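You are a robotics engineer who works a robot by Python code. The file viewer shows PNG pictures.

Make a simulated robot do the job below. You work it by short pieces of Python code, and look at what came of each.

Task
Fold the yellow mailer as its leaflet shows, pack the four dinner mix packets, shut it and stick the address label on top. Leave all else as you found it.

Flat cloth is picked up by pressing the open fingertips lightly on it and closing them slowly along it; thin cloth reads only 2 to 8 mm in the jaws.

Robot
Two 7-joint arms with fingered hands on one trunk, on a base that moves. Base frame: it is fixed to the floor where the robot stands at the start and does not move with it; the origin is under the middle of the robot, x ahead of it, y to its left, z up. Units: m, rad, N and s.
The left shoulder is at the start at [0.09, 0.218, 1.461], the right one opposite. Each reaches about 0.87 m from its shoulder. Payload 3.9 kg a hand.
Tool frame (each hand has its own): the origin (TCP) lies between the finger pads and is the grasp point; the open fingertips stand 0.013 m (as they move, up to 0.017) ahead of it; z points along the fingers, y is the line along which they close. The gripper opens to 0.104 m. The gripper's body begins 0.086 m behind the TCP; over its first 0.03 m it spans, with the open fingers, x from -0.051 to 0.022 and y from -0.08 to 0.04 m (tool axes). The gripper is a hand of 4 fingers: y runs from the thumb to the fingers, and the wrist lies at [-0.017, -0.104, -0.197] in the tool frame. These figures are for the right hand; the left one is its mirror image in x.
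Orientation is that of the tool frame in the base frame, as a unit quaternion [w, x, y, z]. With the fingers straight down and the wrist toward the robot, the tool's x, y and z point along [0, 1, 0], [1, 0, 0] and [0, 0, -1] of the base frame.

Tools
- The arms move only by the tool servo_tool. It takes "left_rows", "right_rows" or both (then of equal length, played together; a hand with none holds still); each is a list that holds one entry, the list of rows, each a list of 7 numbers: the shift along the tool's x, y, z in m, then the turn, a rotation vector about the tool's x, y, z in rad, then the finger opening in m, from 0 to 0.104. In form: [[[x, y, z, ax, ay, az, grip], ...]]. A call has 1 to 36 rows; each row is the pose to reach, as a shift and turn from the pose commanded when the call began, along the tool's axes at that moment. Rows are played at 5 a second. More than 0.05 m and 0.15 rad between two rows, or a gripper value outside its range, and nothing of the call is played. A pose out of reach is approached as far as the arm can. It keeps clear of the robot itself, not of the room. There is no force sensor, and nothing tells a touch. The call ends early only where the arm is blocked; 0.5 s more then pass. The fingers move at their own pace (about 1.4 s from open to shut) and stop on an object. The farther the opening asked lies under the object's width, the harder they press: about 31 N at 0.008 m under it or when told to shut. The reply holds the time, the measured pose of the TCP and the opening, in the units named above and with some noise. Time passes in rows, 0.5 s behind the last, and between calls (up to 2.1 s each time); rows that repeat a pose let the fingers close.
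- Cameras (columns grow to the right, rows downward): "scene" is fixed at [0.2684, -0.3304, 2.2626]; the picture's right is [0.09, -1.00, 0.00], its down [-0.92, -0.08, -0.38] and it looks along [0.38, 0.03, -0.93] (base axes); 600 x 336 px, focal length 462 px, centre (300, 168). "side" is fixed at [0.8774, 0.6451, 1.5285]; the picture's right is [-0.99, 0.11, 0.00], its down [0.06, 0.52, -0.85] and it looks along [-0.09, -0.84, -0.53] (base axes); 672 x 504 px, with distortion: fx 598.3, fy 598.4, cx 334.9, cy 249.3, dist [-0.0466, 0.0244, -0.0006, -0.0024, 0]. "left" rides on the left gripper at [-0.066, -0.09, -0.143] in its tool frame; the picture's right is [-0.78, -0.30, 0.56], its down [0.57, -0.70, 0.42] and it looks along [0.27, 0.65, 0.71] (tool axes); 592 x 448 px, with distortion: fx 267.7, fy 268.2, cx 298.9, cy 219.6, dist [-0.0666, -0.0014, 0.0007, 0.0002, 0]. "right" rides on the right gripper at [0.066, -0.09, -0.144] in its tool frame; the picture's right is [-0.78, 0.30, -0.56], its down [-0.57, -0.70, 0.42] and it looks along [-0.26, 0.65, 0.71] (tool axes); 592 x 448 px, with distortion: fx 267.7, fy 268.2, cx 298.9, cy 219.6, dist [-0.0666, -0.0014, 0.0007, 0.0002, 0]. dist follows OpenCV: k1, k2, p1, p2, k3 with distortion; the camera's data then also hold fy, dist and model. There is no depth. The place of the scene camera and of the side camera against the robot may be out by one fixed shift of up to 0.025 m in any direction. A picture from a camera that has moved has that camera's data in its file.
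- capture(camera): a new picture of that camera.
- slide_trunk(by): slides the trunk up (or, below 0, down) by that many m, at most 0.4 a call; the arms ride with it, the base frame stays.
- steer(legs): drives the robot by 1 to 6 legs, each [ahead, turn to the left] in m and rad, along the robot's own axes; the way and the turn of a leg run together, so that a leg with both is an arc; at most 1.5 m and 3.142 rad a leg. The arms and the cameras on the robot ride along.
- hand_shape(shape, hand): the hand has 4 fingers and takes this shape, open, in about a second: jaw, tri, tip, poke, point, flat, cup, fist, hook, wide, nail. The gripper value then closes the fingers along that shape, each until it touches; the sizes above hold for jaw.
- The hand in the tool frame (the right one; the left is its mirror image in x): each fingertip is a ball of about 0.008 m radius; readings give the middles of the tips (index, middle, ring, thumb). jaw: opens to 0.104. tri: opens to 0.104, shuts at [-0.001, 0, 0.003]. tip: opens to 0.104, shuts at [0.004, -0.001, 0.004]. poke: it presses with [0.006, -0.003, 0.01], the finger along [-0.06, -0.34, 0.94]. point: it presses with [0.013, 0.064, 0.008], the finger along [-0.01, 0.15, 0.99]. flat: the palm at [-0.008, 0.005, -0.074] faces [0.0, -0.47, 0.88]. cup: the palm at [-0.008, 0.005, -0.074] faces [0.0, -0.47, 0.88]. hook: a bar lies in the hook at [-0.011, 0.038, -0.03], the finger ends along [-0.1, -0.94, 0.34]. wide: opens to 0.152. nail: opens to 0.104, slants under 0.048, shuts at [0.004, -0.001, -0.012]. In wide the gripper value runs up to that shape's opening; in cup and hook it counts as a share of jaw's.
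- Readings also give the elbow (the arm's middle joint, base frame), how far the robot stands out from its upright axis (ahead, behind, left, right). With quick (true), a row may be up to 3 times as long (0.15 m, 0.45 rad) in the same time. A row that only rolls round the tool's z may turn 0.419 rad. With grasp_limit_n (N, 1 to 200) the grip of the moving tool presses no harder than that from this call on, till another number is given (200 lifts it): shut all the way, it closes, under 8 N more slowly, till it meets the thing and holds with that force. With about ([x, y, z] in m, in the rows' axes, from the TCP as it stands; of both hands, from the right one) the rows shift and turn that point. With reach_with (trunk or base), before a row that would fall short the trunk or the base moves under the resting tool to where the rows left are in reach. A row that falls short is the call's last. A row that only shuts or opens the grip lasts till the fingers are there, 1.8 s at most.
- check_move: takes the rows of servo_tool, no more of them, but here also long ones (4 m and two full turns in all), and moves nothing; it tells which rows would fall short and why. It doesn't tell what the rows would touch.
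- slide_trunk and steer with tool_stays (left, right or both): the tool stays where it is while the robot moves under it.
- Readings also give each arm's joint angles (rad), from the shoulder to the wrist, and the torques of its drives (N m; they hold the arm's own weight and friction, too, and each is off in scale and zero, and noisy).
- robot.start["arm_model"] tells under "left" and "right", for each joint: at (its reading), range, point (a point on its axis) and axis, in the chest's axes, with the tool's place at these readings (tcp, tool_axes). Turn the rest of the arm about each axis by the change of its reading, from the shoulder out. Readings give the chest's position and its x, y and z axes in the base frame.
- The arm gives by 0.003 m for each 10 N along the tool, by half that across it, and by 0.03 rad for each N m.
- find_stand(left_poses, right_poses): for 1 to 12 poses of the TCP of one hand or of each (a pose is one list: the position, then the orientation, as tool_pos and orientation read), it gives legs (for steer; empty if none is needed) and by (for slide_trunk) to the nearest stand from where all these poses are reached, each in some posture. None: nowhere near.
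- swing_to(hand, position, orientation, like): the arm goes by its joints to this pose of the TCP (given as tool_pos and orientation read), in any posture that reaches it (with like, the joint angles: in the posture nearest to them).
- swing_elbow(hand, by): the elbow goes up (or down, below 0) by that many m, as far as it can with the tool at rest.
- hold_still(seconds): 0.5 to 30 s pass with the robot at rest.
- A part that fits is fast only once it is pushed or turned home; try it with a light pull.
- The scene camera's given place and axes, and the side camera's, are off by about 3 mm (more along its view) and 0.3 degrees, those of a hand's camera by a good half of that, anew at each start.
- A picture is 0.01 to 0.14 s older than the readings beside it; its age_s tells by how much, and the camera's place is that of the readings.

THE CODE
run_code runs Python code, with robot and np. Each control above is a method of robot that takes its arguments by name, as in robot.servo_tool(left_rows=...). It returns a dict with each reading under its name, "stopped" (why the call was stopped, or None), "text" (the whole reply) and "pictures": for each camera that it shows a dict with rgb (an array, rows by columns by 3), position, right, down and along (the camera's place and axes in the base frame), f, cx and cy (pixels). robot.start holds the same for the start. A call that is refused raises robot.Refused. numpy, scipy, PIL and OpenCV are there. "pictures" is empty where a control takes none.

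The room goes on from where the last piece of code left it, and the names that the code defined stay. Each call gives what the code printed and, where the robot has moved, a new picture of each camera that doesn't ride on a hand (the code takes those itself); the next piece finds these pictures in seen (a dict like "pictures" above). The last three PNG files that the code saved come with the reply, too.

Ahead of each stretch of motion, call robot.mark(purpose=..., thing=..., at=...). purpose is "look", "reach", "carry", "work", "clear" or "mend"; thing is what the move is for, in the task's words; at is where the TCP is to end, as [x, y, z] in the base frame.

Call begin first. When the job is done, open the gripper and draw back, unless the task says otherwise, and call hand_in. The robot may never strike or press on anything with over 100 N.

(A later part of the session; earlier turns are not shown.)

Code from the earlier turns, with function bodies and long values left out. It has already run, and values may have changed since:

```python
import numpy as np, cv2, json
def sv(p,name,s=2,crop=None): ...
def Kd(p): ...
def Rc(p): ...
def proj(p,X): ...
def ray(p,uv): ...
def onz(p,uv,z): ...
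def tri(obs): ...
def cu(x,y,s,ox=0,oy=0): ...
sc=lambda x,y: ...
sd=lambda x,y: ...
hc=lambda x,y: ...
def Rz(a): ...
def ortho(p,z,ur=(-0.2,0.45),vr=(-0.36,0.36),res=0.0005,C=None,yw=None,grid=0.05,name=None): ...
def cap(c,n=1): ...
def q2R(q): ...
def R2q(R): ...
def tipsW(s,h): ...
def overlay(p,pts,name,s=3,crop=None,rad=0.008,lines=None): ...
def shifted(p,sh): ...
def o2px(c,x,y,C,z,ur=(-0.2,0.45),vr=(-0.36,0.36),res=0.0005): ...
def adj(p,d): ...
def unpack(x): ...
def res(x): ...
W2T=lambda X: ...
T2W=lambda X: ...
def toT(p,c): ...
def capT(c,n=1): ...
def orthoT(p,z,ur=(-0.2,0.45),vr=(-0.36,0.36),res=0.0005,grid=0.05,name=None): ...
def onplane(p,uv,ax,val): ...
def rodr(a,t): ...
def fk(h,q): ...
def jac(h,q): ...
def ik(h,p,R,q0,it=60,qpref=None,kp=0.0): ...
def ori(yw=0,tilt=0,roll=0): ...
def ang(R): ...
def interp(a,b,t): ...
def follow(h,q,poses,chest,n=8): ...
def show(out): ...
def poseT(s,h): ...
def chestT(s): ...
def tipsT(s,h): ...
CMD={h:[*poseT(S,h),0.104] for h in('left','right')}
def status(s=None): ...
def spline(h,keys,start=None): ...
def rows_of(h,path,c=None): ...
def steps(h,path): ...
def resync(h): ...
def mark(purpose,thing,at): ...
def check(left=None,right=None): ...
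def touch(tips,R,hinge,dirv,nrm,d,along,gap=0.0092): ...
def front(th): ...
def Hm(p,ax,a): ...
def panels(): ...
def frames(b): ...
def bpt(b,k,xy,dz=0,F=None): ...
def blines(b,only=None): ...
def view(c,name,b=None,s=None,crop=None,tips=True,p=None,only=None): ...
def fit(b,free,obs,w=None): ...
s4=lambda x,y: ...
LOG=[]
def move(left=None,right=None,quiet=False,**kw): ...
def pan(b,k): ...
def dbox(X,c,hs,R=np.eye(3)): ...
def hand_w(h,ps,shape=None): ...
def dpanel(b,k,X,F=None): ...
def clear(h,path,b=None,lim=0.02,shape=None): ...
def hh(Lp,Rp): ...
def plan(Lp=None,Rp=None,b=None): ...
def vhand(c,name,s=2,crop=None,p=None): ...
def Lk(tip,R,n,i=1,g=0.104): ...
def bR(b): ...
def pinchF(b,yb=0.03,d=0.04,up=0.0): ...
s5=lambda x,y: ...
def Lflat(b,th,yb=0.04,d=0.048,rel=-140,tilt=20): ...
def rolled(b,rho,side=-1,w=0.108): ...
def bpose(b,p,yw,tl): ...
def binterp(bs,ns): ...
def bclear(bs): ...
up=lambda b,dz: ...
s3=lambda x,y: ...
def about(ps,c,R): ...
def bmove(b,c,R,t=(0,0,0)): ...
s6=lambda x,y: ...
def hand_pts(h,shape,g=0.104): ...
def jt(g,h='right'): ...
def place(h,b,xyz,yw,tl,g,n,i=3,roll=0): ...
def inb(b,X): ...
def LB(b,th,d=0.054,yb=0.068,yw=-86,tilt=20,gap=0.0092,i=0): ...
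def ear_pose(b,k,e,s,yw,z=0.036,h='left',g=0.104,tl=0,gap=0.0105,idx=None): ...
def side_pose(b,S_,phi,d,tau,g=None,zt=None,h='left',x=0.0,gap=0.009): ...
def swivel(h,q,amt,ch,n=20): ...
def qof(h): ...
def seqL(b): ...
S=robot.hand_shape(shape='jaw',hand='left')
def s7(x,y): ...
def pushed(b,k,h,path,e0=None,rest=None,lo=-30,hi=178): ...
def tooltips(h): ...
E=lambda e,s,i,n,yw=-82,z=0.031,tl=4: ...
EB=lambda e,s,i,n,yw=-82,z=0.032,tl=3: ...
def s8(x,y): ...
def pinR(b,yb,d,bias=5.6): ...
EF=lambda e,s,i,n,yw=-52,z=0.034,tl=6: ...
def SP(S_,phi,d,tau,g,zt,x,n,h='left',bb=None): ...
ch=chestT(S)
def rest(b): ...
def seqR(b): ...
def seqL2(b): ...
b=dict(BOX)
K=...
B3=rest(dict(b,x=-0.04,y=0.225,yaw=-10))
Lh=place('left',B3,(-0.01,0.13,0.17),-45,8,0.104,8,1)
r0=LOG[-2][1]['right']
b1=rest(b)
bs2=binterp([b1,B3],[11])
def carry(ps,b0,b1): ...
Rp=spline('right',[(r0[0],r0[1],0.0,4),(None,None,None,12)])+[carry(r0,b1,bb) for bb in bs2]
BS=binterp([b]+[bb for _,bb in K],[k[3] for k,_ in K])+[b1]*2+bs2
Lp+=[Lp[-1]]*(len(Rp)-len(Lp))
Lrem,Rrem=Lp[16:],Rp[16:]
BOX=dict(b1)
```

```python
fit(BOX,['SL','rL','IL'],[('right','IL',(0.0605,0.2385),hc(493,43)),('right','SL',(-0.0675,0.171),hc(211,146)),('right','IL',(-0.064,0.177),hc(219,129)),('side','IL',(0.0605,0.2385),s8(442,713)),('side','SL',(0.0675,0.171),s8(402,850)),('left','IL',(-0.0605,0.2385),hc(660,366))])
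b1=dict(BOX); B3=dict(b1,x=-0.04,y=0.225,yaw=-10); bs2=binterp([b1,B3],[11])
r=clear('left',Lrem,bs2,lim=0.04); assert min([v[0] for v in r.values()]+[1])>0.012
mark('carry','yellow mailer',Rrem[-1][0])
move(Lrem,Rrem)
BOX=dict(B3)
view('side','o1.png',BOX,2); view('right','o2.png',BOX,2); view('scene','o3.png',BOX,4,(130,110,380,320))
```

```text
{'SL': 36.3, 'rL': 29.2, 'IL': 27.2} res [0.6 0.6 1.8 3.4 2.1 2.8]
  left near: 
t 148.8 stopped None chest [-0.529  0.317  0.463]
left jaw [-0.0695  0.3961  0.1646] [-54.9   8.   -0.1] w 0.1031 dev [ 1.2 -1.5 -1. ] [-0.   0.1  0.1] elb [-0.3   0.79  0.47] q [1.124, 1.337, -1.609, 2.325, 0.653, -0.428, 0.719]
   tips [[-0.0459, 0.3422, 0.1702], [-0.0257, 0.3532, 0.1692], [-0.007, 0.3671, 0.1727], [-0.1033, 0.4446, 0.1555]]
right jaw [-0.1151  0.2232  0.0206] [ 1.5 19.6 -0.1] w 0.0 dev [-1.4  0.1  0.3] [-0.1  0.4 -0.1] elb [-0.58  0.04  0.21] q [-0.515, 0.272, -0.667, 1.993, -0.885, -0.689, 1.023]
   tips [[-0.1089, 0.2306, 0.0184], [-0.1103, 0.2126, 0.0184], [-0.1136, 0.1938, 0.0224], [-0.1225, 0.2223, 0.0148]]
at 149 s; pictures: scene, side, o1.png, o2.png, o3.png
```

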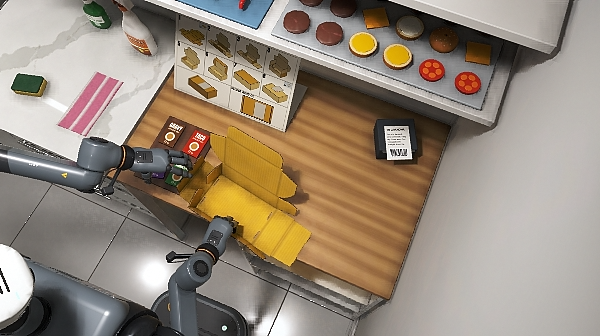

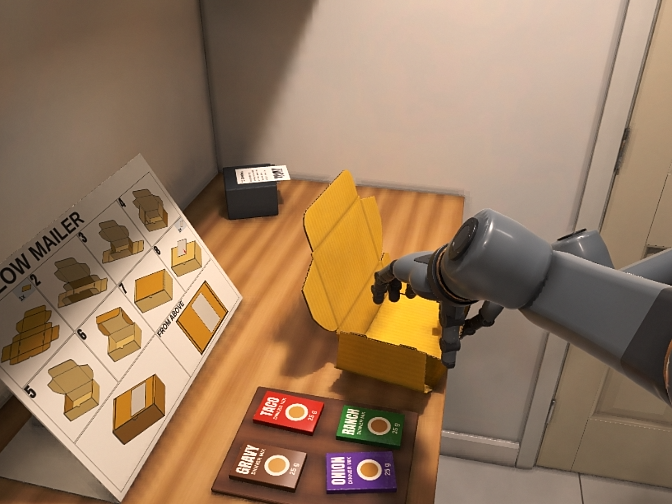

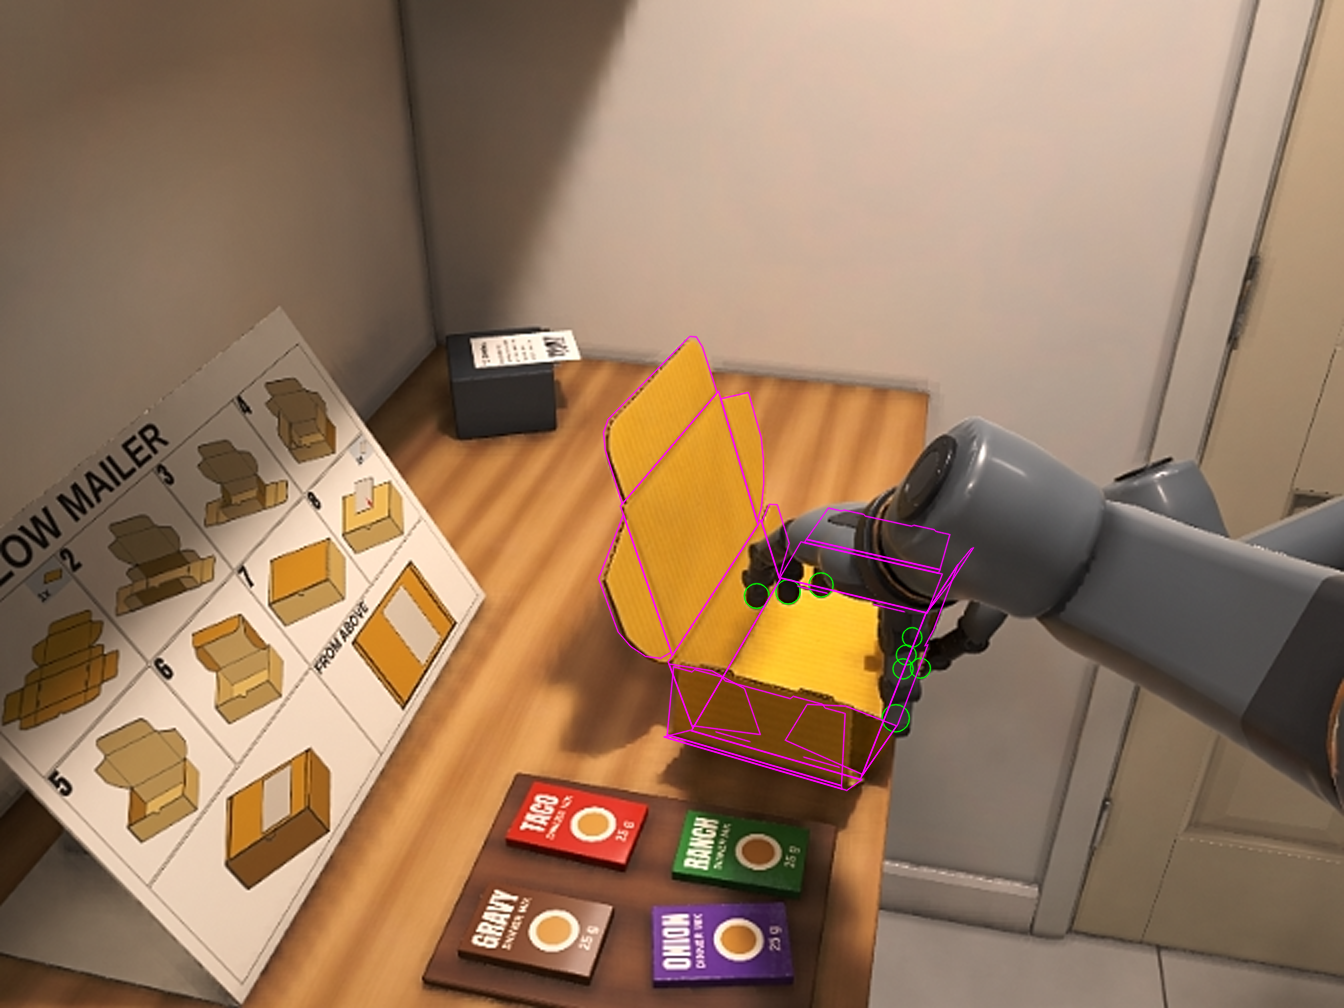

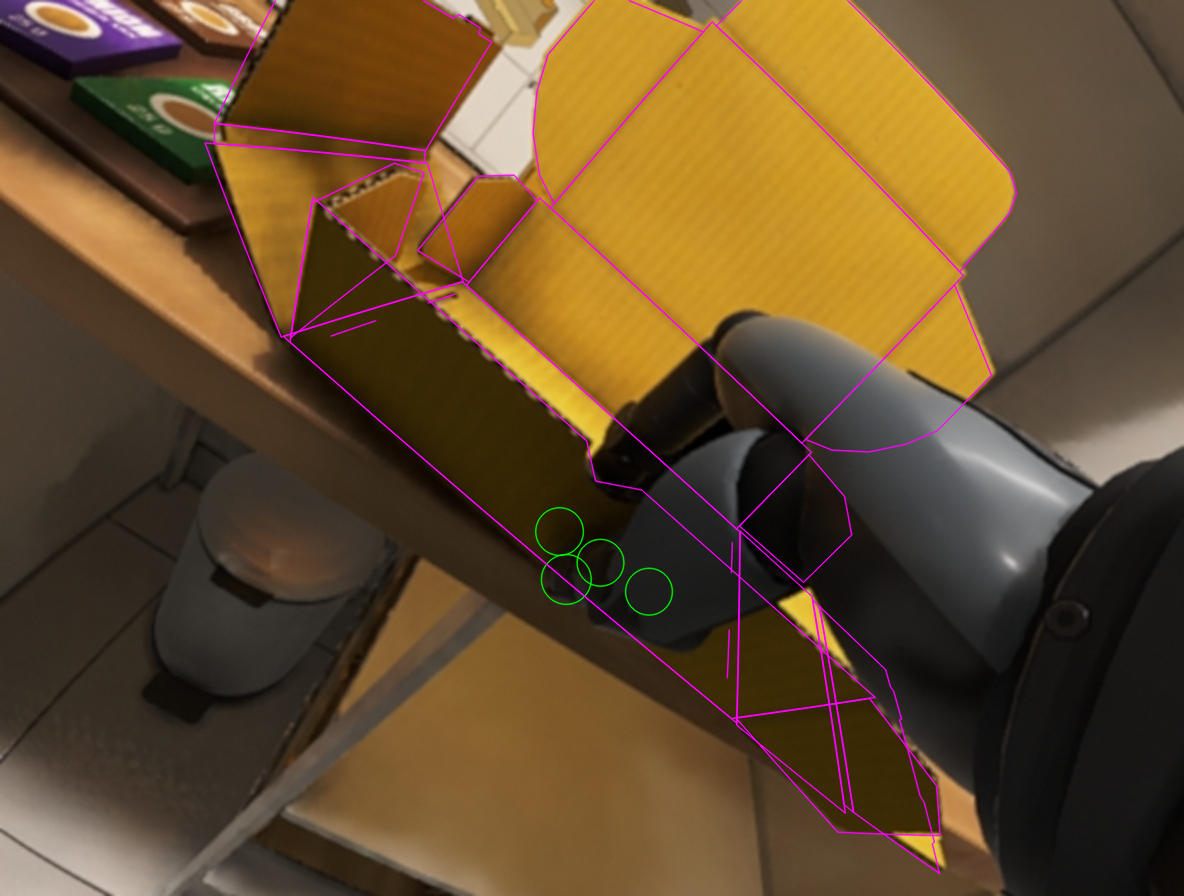

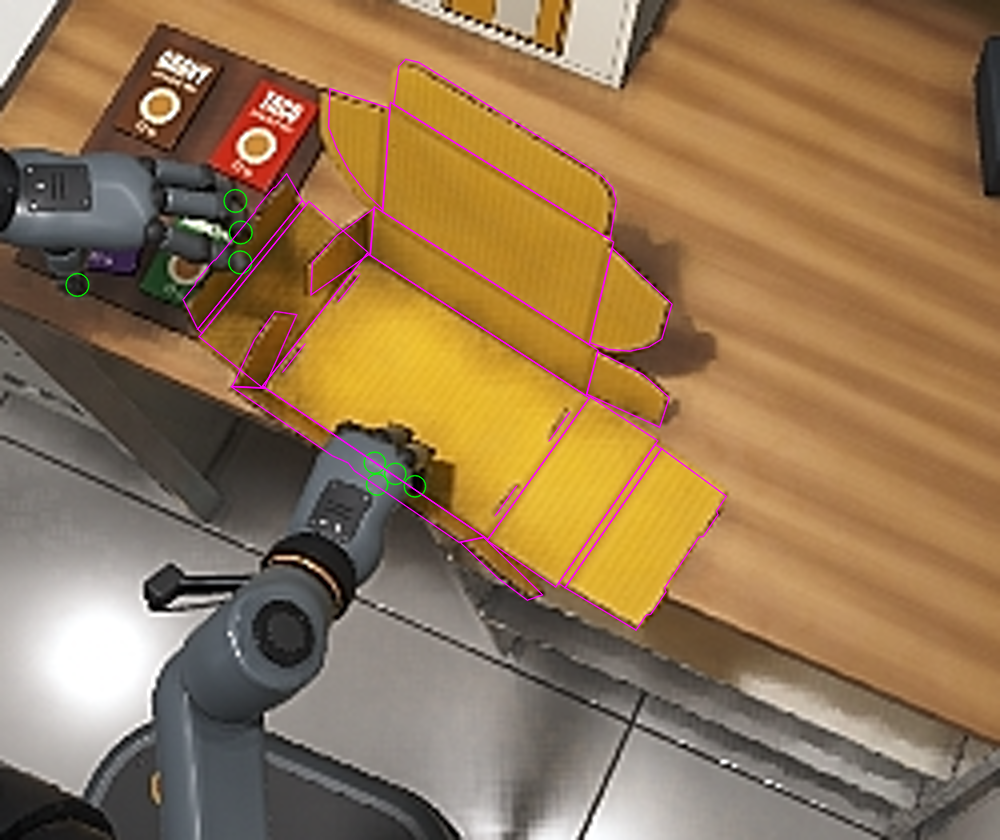

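```python
b=dict(BOX)
PL=lambda z,g,n,x=-0.008:place('left',b,(x,0.022,z),-20,-3,g,n,1)
EB=lambda e,s,i,n,yw=78,z=0.032,tl=0:(*ear_pose(b,'eBR',e,s,yw,z,h='right',idx=i,tl=tl),n)
c=CMD['right']
Rp0=spline('right',[(c[0]+[0,0,0.002],None,0.024,2),place('right',b,(-0.06,-0.03,0.085),20,12,0.05,4,1),place('right',b,(0.0,-0.16,0.095),50,4,0.104,6,1),place('right',b,(0.075,-0.2,0.06),72,0,0.104,4,1),place('right',b,(0.122,-0.19,0.035),78,0,0.104,3,1),EB(-28,0.05,0,3)])
Lp0=spline('left',[(None,None,None,5),place('left',b,(-0.008,0.035,0.11),-24,0,0.1,6,1),PL(0.022,0.1,5),PL(0.0015,0.1,3),PL(0.0015,0.078,3)])
print(len(Lp0),len(Rp0)); plan(Lp0,Rp0,b); print(pushed(b,'F','left',Lp0[-7:]))
Rp=spline('right',[EB(-10,0.05,0,2),EB(25,0.051,0,3),EB(60,0.051,0,3,80,tl=3),EB(88,0.05,1,3,82,tl=4),EB(108,0.049,2,3,82,tl=4),EB(132,0.049,2,3,82,0.031,4),EB(160,0.049,2,4,82,0.031,4)],start=Rp0[-1])
pe=pushed(b,'eBR','right',Rp); print(pe); clear('right',Rp,[dict(b,eBR=e) for e,_ in pe]); clear('right',Rp[:12],[dict(b,eBR=e,B=84) for e,_ in pe[:12]]); hh(Lp0[-1:],Rp)
show(follow('right',qof('right'),Rp0+Rp,chestT(S),2)[5::6])
```

```text
22 22
left n 22 steps [0.029 0.091]
  err 0.000 ymin 0.31 marg 0.18
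  q [ 0.88  0.57 -1.63  1.84  0.24 -1.    1.33] err 0.000 elb [-0.23  0.65  0.31] wr [-0.16  0.32  0.21] ymin 0.31 marg 0.67 j4
right n 22 steps [0.037 0.113]
  err 0.000 ymin -0.19 marg 0.07
  q [ 0.4   1.07 -0.58  1.49  1.7  -1.01 -1.05] err 0.000 elb [-0.33 -0.14  0.34] wr [ 0.01 -0.1   0.23] ymin -0.14 marg 1.00 j6
every row is in reach
left 
  left near: F -5mm(tp@21), table -7mm(itip@19), base -9mm(itip@18)
  right near: table 12mm(ttip@0), base 10mm(itip@0), F 2mm(ttip@0), eBR 9mm(itip@19), wR 8mm(ipip@21)
  hand-hand (np.float64(0.089), 'itip', 'ipip', 7)
[(70, 'tm'), (70, 'tp'), (70, 'tp'), (70, 'tp'), (70, 'tp'), (78, 'tp'), (82, 'tp')]
[(-10, 'id'), (-4, 'id'), (10, 'id'), (23, 'id'), (33, 'id'), (42, 'id'), (53, 'id'), (64, 'id'), (74, 'id'), (83, 'itip'), (88, 'md'), (95, 'mtip'), (100, 'rtip'), (107, 'rtip'), (115, 'rtip'), (123, 'rtip'), (131, 'rtip'), (139, 'rtip'), (149, 'rtip'), (156, 'rtip'), (159, 'rtip')]
  right near: eBR 0mm(id@8), wR 6mm(ipip@0), table 14mm(ttip@16), IR 10mm(ttip@16), base 16mm(itip@16), SR 11mm(ttip@20), rR 10mm(ttip@20), B 17mm(rtip@20)
  right near: eBR -0mm(itip@10), wR 2mm(rpip@8), table 17mm(ttip@11), IR 14mm(ttip@11), B 18mm(rtip@10), base 20mm(itip@11), SR 20mm(mtip@11)
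  hand-hand (np.float64(0.034), 'ipip', 'id', 20)
  q [-0.47  0.47 -0.7   2.33 -0.45 -0.96  0.7 ] err 0.000 elb [-0.57 -0.02  0.22] wr [-0.28  0.17  0.25] ymin -0.02 marg 0.18 j4
  q [-0.55  1.48 -0.14  2.34  0.99 -0.42  0.08] err 0.000 elb [-0.48 -0.19  0.44] wr [-0.2  -0.05  0.28] ymin -0.19 marg 0.18 j4
  q [ 0.27  1.19 -0.5   1.57  1.78 -0.99 -1.1 ] err 0.000 elb [-0.36 -0.16  0.36] wr [-0.02 -0.14  0.24] ymin -0.16 marg 0.94 j4
  q [ 0.35  1.11 -0.56  1.55  1.71 -0.99 -1.05] err 0.000 elb [-0.34 -0.14  0.34] wr [-0.01 -0.11  0.23] ymin -0.14 marg 0.97 j4
  q [ 0.16  1.21 -0.51  1.77  1.76 -0.88 -1.06] err 0.000 elb [-0.38 -0.16  0.35] wr [-0.06 -0.09  0.22] ymin -0.16 marg 0.74 j4
  q [ 0.06  1.25 -0.55  1.99  1.63 -0.76 -0.92] err 0.000 elb [-0.4  -0.17  0.36] wr [-0.11 -0.04  0.22] ymin -0.17 marg 0.52 j4
  q [ 0.18  1.15 -0.62  1.94  1.54 -0.79 -0.83] err 0.000 elb [-0.38 -0.15  0.34] wr [-0.08 -0.01  0.22] ymin -0.16 marg 0.58 j4
at 149 s; pictures: scene, side
```

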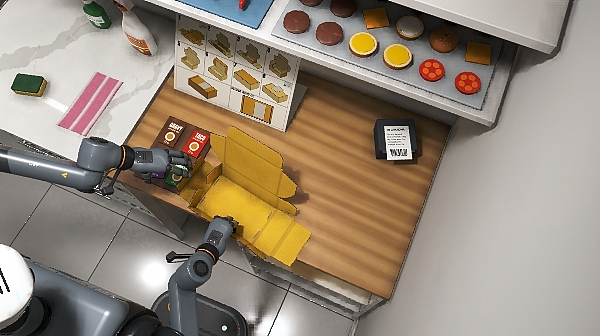

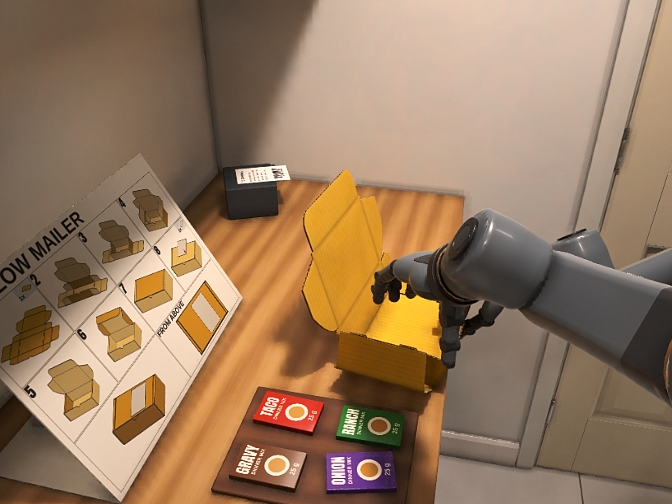

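```python
mark('reach','yellow mailer: back right ear',Rp0[-1][0])
move(Lp0,Rp0)
BOX['F']=78
view('side','o1.png',BOX,2); view('left','o2.png',BOX,2); view('right','o3.png',BOX,2)
```

```text
t 154.5 stopped None chest [-0.529  0.318  0.462]
left jaw [-0.0872  0.2602  0.015 ] [-29.7  -1.2   0.1] w 0.0783 dev [ 2.8 -1.7  7. ] [-0.8 -1.6  0.3] elb [-0.24  0.65  0.31] q [0.894, 0.574, -1.639, 1.854, 0.206, -1.0, 1.363]
   tips [[-0.0535, 0.2282, 0.0087], [-0.0403, 0.2461, 0.0108], [-0.0329, 0.2673, 0.0131], [-0.1254, 0.2821, 0.0115]]
right jaw [0.0328 0.0032 0.0373] [67.7 -0.2  0.2] w 0.1004 dev [-0.7 -0.3  1.3] [-0.1  0.2 -0.3] elb [-0.33 -0.13  0.33] q [0.379, 1.054, -0.545, 1.496, 1.669, -1.028, -1.042]
   tips [[0.044, 0.0621, 0.0347], [0.0661, 0.0547, 0.0329], [0.0881, 0.0442, 0.0361], [0.0102, -0.052, 0.0366]]
at 154 s; pictures: scene, side, o1.png, o2.png, o3.png
```

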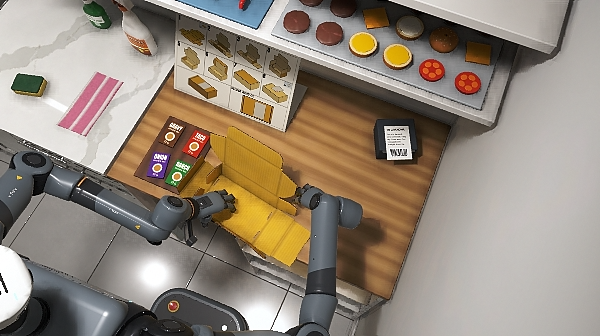

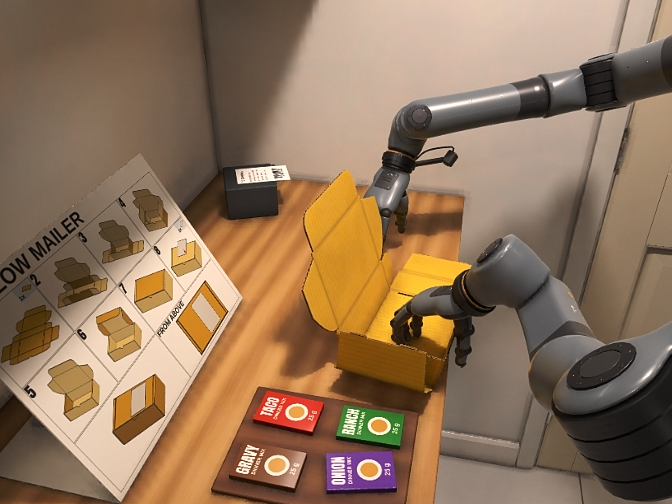

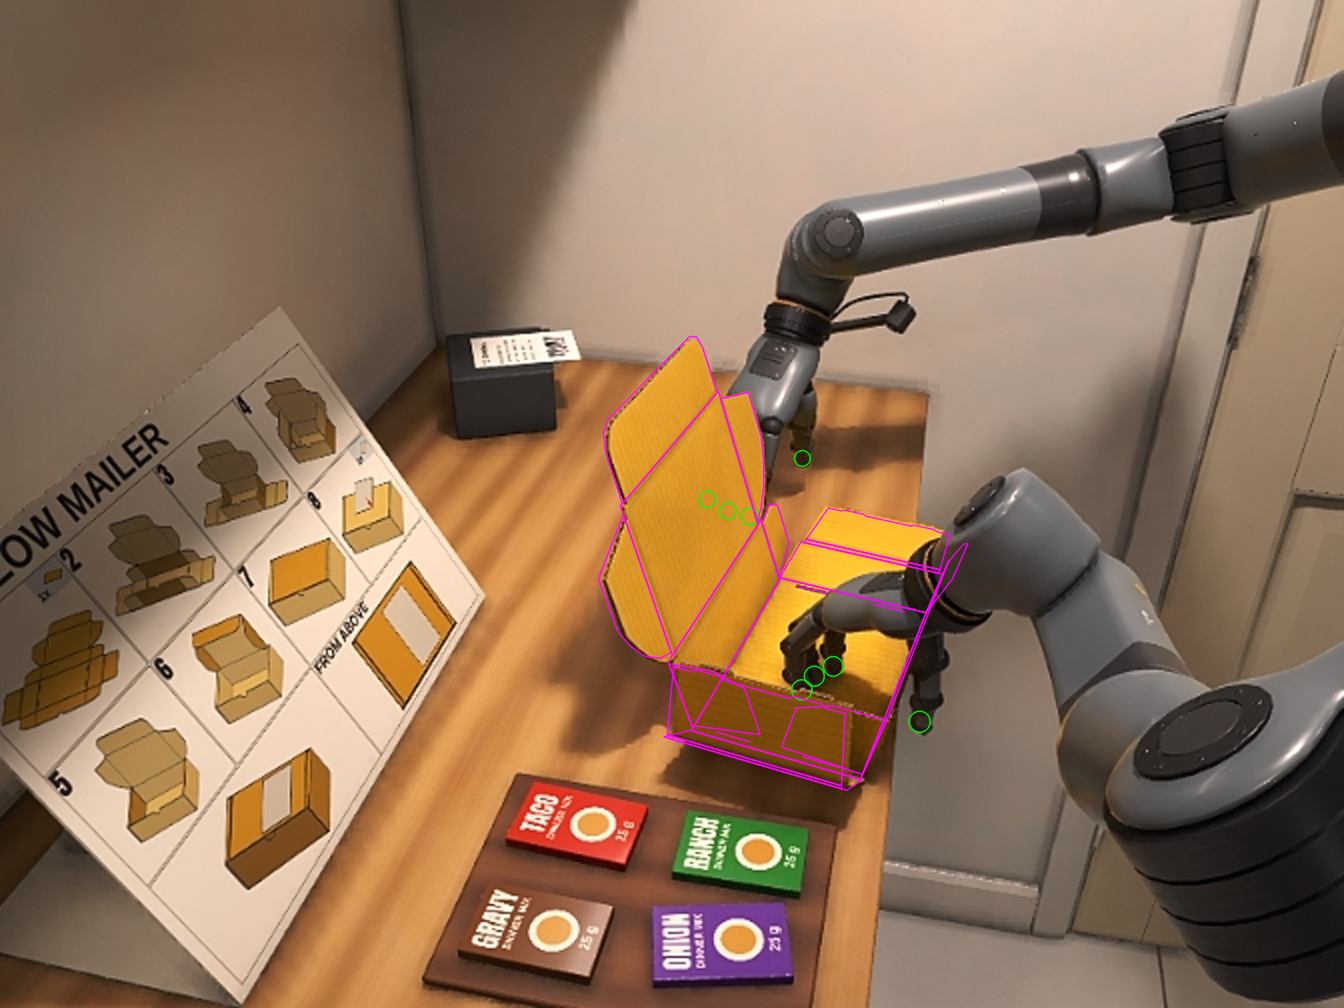

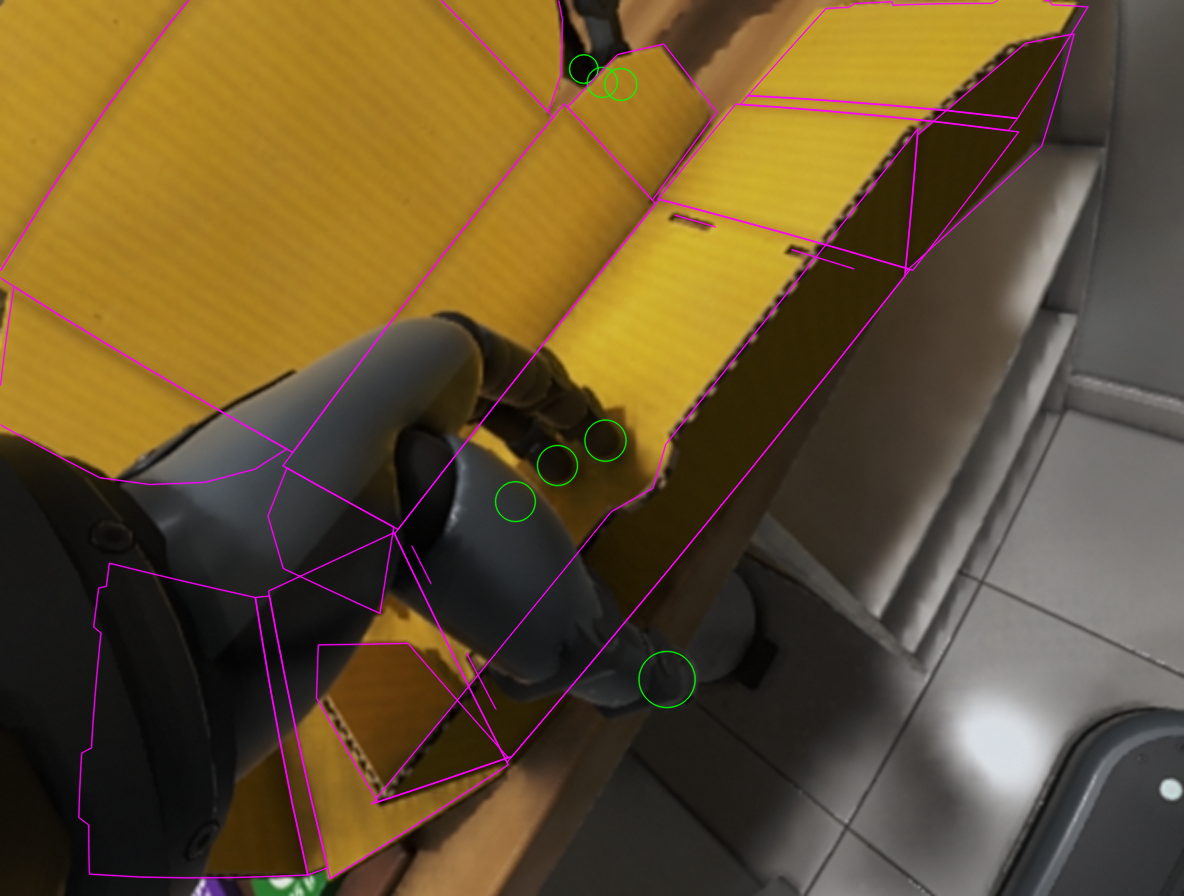

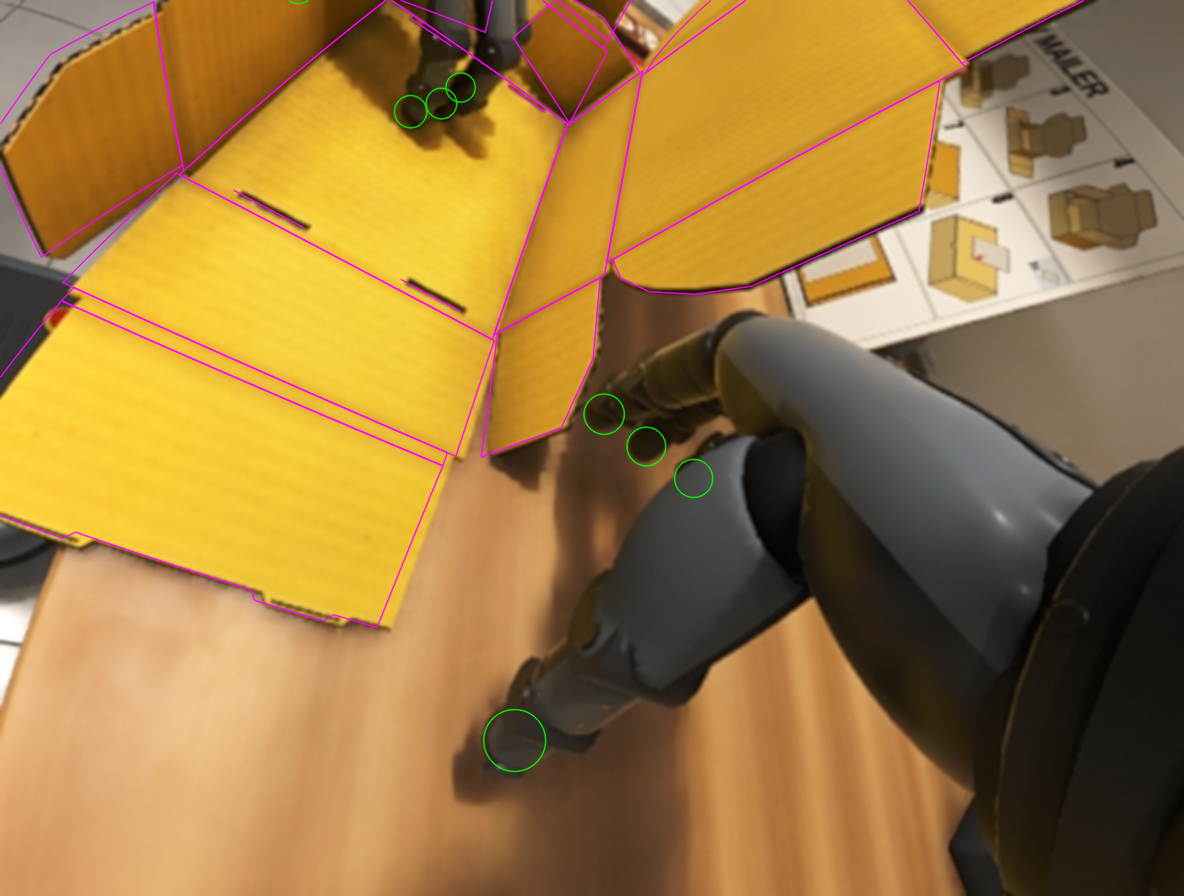

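```python
mark('work','yellow mailer: back right ear',Rp[-1][0])
move(None,Rp)
BOX.update(eBR=157,F=80)
view('side','o1.png',BOX,2); view('left','o2.png',BOX,2); view('right','o3.png',BOX,2)
```

```text
t 159.9 stopped None chest [-0.531  0.318  0.464]
left jaw [-0.0878  0.2595  0.0158] [-29.8  -1.1   0.3] w 0.0787 dev [ 2.2 -2.4  7.8] [-0.7 -1.8  0.2] elb [-0.23  0.65  0.31] q [0.894, 0.572, -1.641, 1.85, 0.204, -0.998, 1.361]
   tips [[-0.0528, 0.2261, 0.0116], [-0.0418, 0.246, 0.0113], [-0.0311, 0.2658, 0.0146], [-0.1299, 0.2832, 0.0142]]
right jaw [-0.0564  0.108   0.0274] [72.   4.1 -0.1] w 0.1023 dev [-1.4 -0.9  0.6] [ 0.1 -0.1 -0. ] elb [-0.38 -0.15  0.33] q [0.157, 1.11, -0.586, 1.922, 1.518, -0.817, -0.843]
   tips [[-0.051, 0.1627, 0.0272], [-0.0269, 0.162, 0.0276], [-0.0045, 0.1545, 0.0307], [-0.0748, 0.0514, 0.0222]]
at 160 s; pictures: scene, side, o1.png, o2.png, o3.png
```

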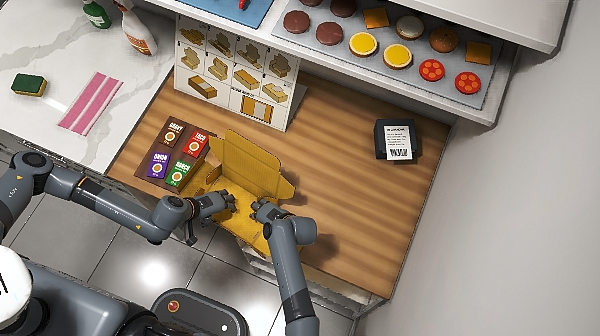

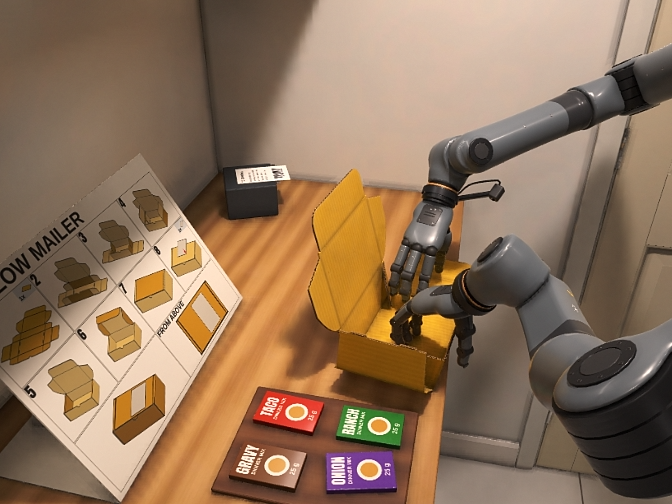

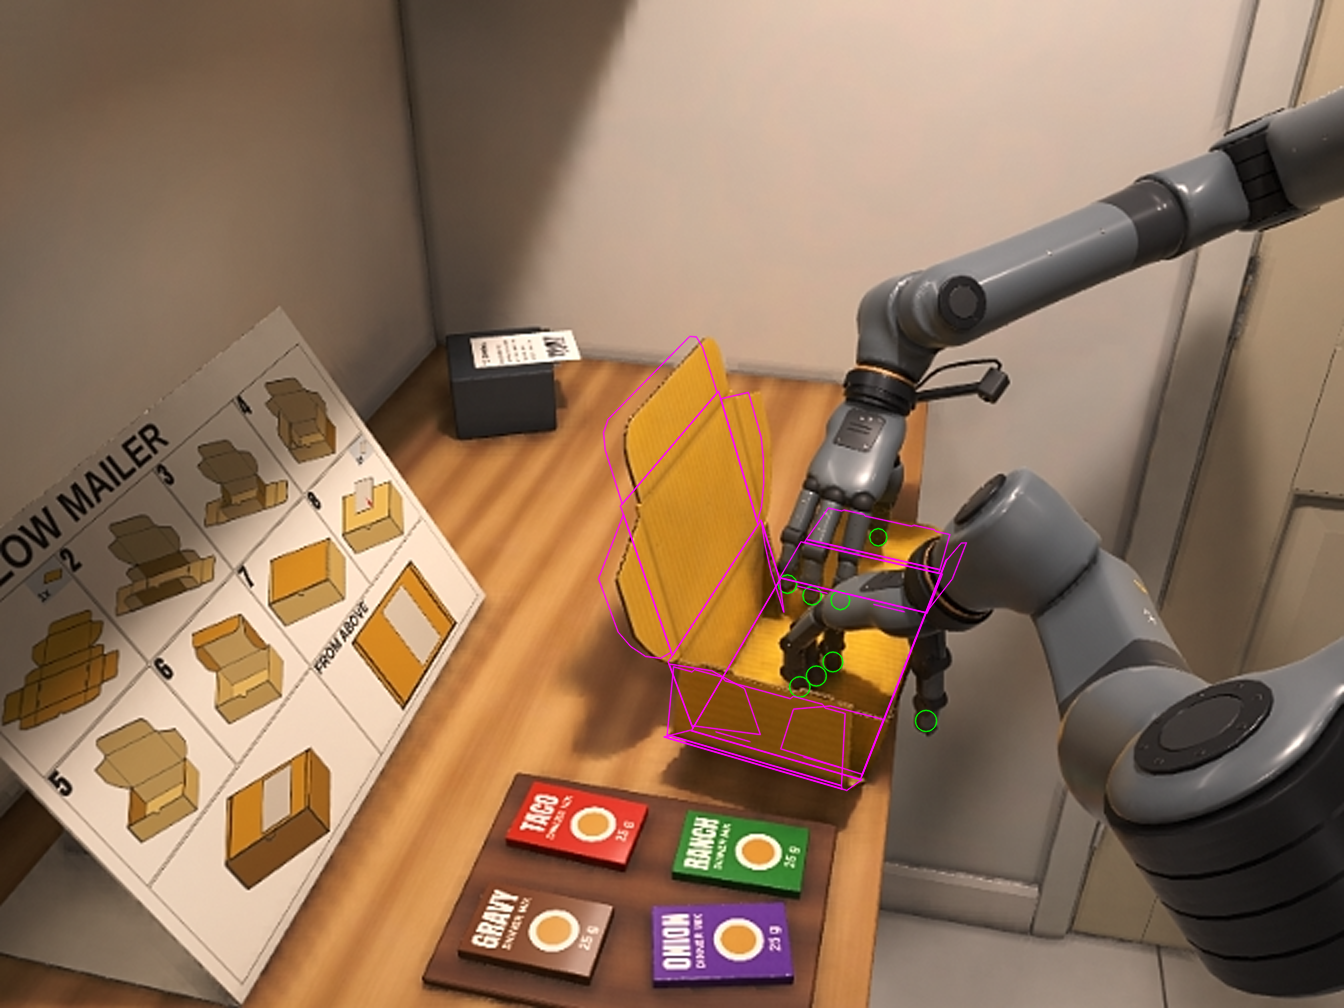

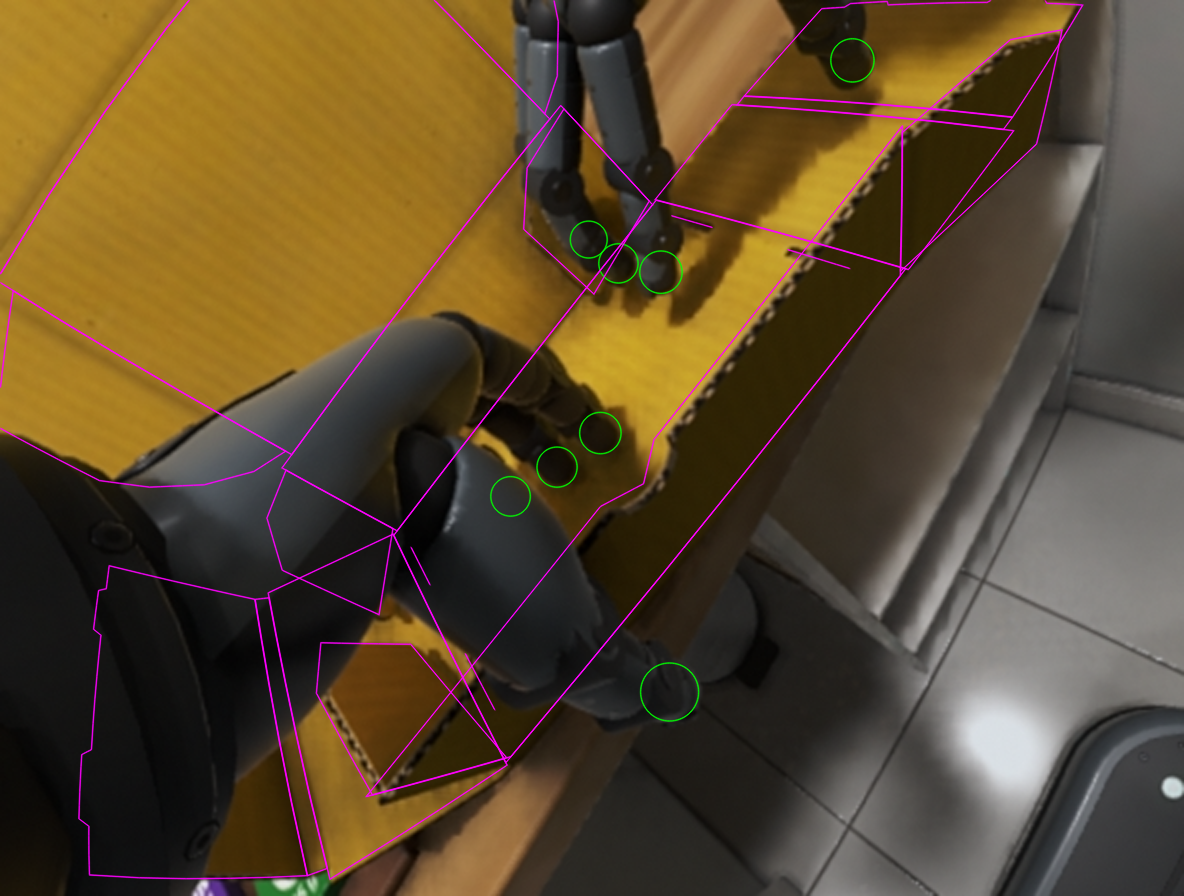

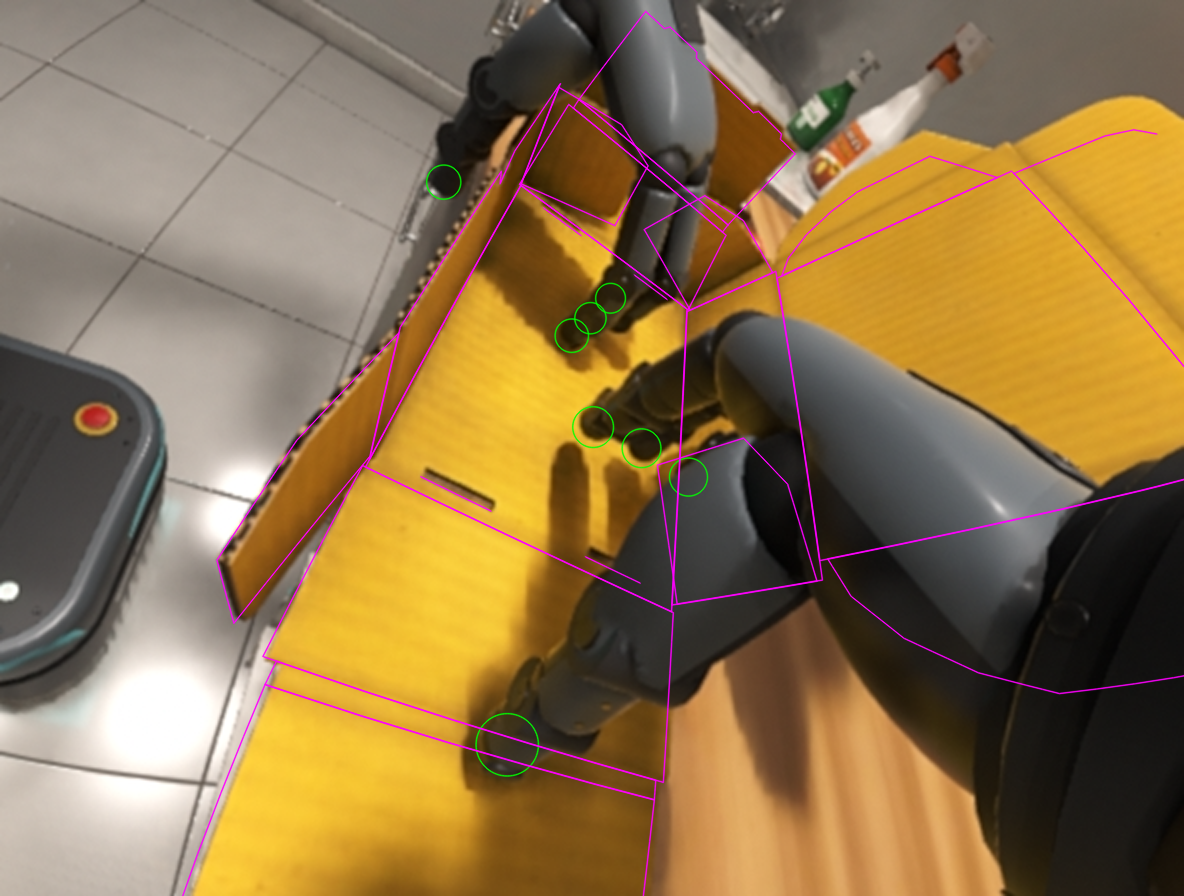

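```python
BOX.update(B=76,F=77); b=dict(BOX,eBR=83)
EB=lambda e,s,i,n,yw=82,z=0.032,tl=3:(*ear_pose(b,'eBR',e,s,yw,z,h='right',idx=i,tl=tl),n)
EF=lambda e,s,i,n,yw=40,z=0.032,tl=3,gap=0.0105:(*ear_pose(b,'eFR',e,s,yw,z,h='right',idx=i,tl=tl,gap=gap),n)
Rp0=spline('right',[EB(125,0.049,2,3),EB(88,0.052,2,3),place('right',b,(-0.008,-0.19,0.034),74,2,0.104,3,2),place('right',b,(-0.07,-0.212,0.034),58,2,0.104,3,2),EF(-27,0.056,1,3,44)])
print(pushed(b,'eBR','right',Rp0[:8],160,83)); clear('right',Rp0[5:],b)
Rp=spline('right',[EF(-8,0.054,1,2,42),EF(18,0.055,1,2,38),EF(48,0.040,0,3,34),EF(88,0.042,0,3,40),EF(125,0.042,0,3,46,0.034,4),EF(161,0.045,0,4,50,0.034,5)],start=Rp0[-1])
pe=pushed(b,'eFR','right',Rp); print(pe); print(pushed(b,'eBR','right',Rp))
plan(None,Rp0+Rp,[b]*len(Rp0)+[dict(b,eFR=e) for e,_ in pe])
show(follow('right',qof('right'),Rp0+Rp,chestT(S),2)[8::4])
```

```text
[(154, 'rtip'), (138, 'rtip'), (124, 'rtip'), (114, 'rtip'), (102, 'rtip'), (88, 'rd'), (83, 'rd'), (83, 'rd')]
  right near: table 17mm(ttip@0), base 17mm(itip@0), eBR -5mm(rd@0), SR 17mm(itip@0), IR 13mm(ttip@0), rR 19mm(mtip@2), eFR -2mm(rtip@9)
[(-3, 'rtip'), (3, 'rtip'), (9, 'md'), (22, 'md'), (32, 'md'), (43, 'id'), (53, 'id'), (64, 'id'), (77, 'id'), (88, 'id'), (99, 'itip'), (112, 'itip'), (124, 'itip'), (135, 'itip'), (147, 'itip'), (156, 'itip'), (160, 'itip')]
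[(83, 'rtip'), (83, 'rtip'), (83, 'rtip'), (83, 'mtip'), (83, 'mtip'), (83, 'mtip'), (83, 'itip'), (83, 'itip'), (83, 'mtip'), (83, 'mtip'), (83, 'mtip'), (83, 'rtip'), (83, 'rtip'), (83, 'rtip'), (83, 'rtip'), (83, 'rtip'), (83, 'rtip')]
right n 32 steps [0.031 0.102]
  err 0.000 ymin -0.19 marg 0.08
  q [-0.43  0.88 -0.38  2.29  0.59 -0.72 -0.04] err 0.000 elb [-0.53 -0.12  0.29] wr [-0.22  0.03  0.22] ymin -0.12 marg 0.23 j4
every row is in reach
right 
  right near: table 14mm(ttip@0), base 16mm(mtip@0), SR 13mm(ttip@0), rR 11mm(ttip@0), IR 11mm(ttip@0), eBR -5mm(rd@5), eFR -2mm(rtip@14), F 15mm(itip@31)
  hand-hand (np.float64(0.037), 'ipip', 'id', 0)
  q [-0.3   1.43 -0.3   2.06  1.77 -0.63 -1.  ] err 0.000 elb [-0.46 -0.19  0.41] wr [-0.17 -0.11  0.22] ymin -0.19 marg 0.45 j4
  q [-0.87  1.29 -0.11  2.35  0.88 -0.36 -0.17] err 0.000 elb [-0.56 -0.17  0.42] wr [-0.29 -0.06  0.22] ymin -0.18 marg 0.16 j4
  q [-0.82  0.92 -0.2   2.41  0.51 -0.59 -0.  ] err 0.000 elb [-0.61 -0.12  0.34] wr [-0.3  -0.01  0.22] ymin -0.12 marg 0.11 j4
  q [-0.68  0.8  -0.22  2.34  0.42 -0.71  0.11] err 0.000 elb [-0.6 -0.1  0.3] wr [-0.27 -0.    0.22] ymin -0.10 marg 0.17 j4
  q [-0.51  0.86 -0.28  2.28  0.53 -0.75  0.07] err 0.000 elb [-0.55 -0.11  0.29] wr [-0.23  0.    0.22] ymin -0.11 marg 0.24 j4
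  q [-0.43  0.9  -0.35  2.27  0.6  -0.73 -0.01] err 0.000 elb [-0.53 -0.12  0.29] wr [-0.21  0.02  0.22] ymin -0.12 marg 0.24 j4
at 160 s; pictures: scene, side
```

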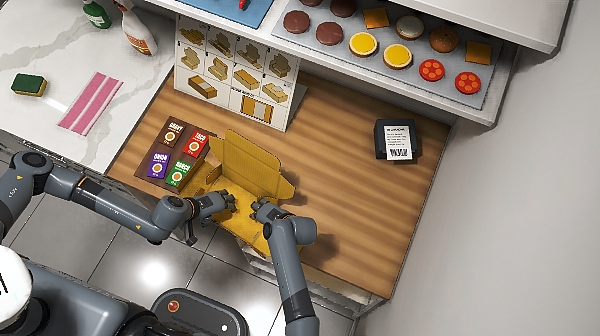

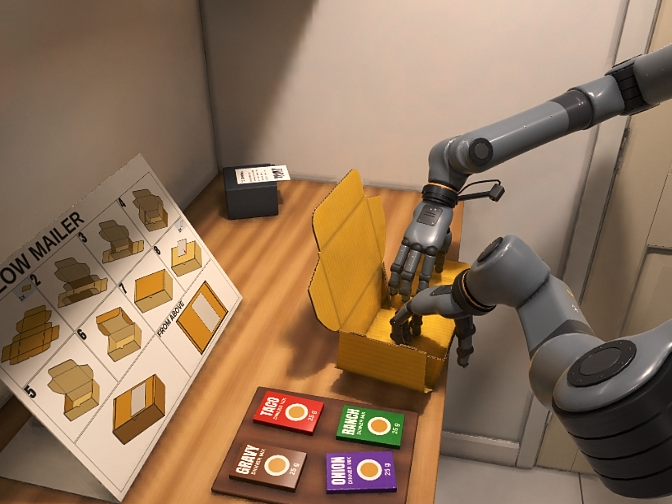

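```python
Rp0=spline('right',[EB(125,0.049,2,3),EB(88,0.052,2,3),place('right',b,(-0.008,-0.19,0.034),74,2,0.104,3,2),place('right',b,(-0.08,-0.21,0.034),58,2,0.104,3,2),EF(-36,0.06,1,3,44)])
Rp=spline('right',[EF(-8,0.056,1,2,42),EF(18,0.055,1,2,38),EF(48,0.040,0,3,34),EF(88,0.042,0,3,40),EF(125,0.042,0,3,46,0.034,4),EF(161,0.045,0,4,50,0.034,5)],start=Rp0[-1])
r=clear('right',Rp0[7:],b); assert r.get('eFR',(1,))[0]>0.004
print(pushed(b,'eFR','right',Rp)); check(None,Rp0+Rp)
mark('work','yellow mailer: front right ear',Rp[-1][0])
move(None,Rp0+Rp)
BOX.update(eBR=83,eFR=158)
view('side','o1.png',BOX,2); view('left','o2.png',BOX,2); view('right','o3.png',BOX,2)
```

```text
right near: SR 18mm(mtip@0), rR 19mm(mtip@0), IR 19mm(mtip@1), eFR 7mm(rtip@7)
[(-8, 'rtip'), (-8, 'md'), (9, 'md'), (22, 'md'), (32, 'md'), (43, 'id'), (53, 'id'), (64, 'id'), (77, 'id'), (88, 'id'), (99, 'itip'), (112, 'itip'), (124, 'itip'), (135, 'itip'), (147, 'itip'), (156, 'itip'), (160, 'itip')]
right n 32 steps [0.034 0.102]
  err 0.000 ymin -0.19 marg 0.07
  q [-0.44  0.87 -0.37  2.29  0.59 -0.74 -0.06] err 0.000 elb [-0.53 -0.11  0.28] wr [-0.22  0.03  0.22] ymin -0.11 marg 0.23 j4
every row is in reach
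right 
t 167.0 stopped None chest [-0.531  0.318  0.464]
left jaw [-0.0878  0.2594  0.0156] [-29.8  -1.1   0.3] w 0.0785 dev [ 2.3 -2.5  7.6] [-0.7 -1.8  0.2] elb [-0.23  0.65  0.31] q [0.894, 0.572, -1.641, 1.85, 0.204, -0.998, 1.361]
   tips [[-0.0528, 0.226, 0.0114], [-0.0418, 0.2459, 0.0111], [-0.031, 0.2658, 0.0144], [-0.1299, 0.2831, 0.014]]
right jaw [-0.1377  0.1217  0.0329] [40.1  5.  -0. ] w 0.1005 dev [-0.   1.   0.1] [-0.  -0.   0.1] elb [-0.53 -0.12  0.29] q [-0.429, 0.899, -0.387, 2.288, 0.581, -0.714, -0.028]
   tips [[-0.1005, 0.1694, 0.0366], [-0.0842, 0.152, 0.034], [-0.0695, 0.1336, 0.0382], [-0.1832, 0.0835, 0.0268]]
at 167 s; pictures: scene, side, o1.png, o2.png, o3.png
```

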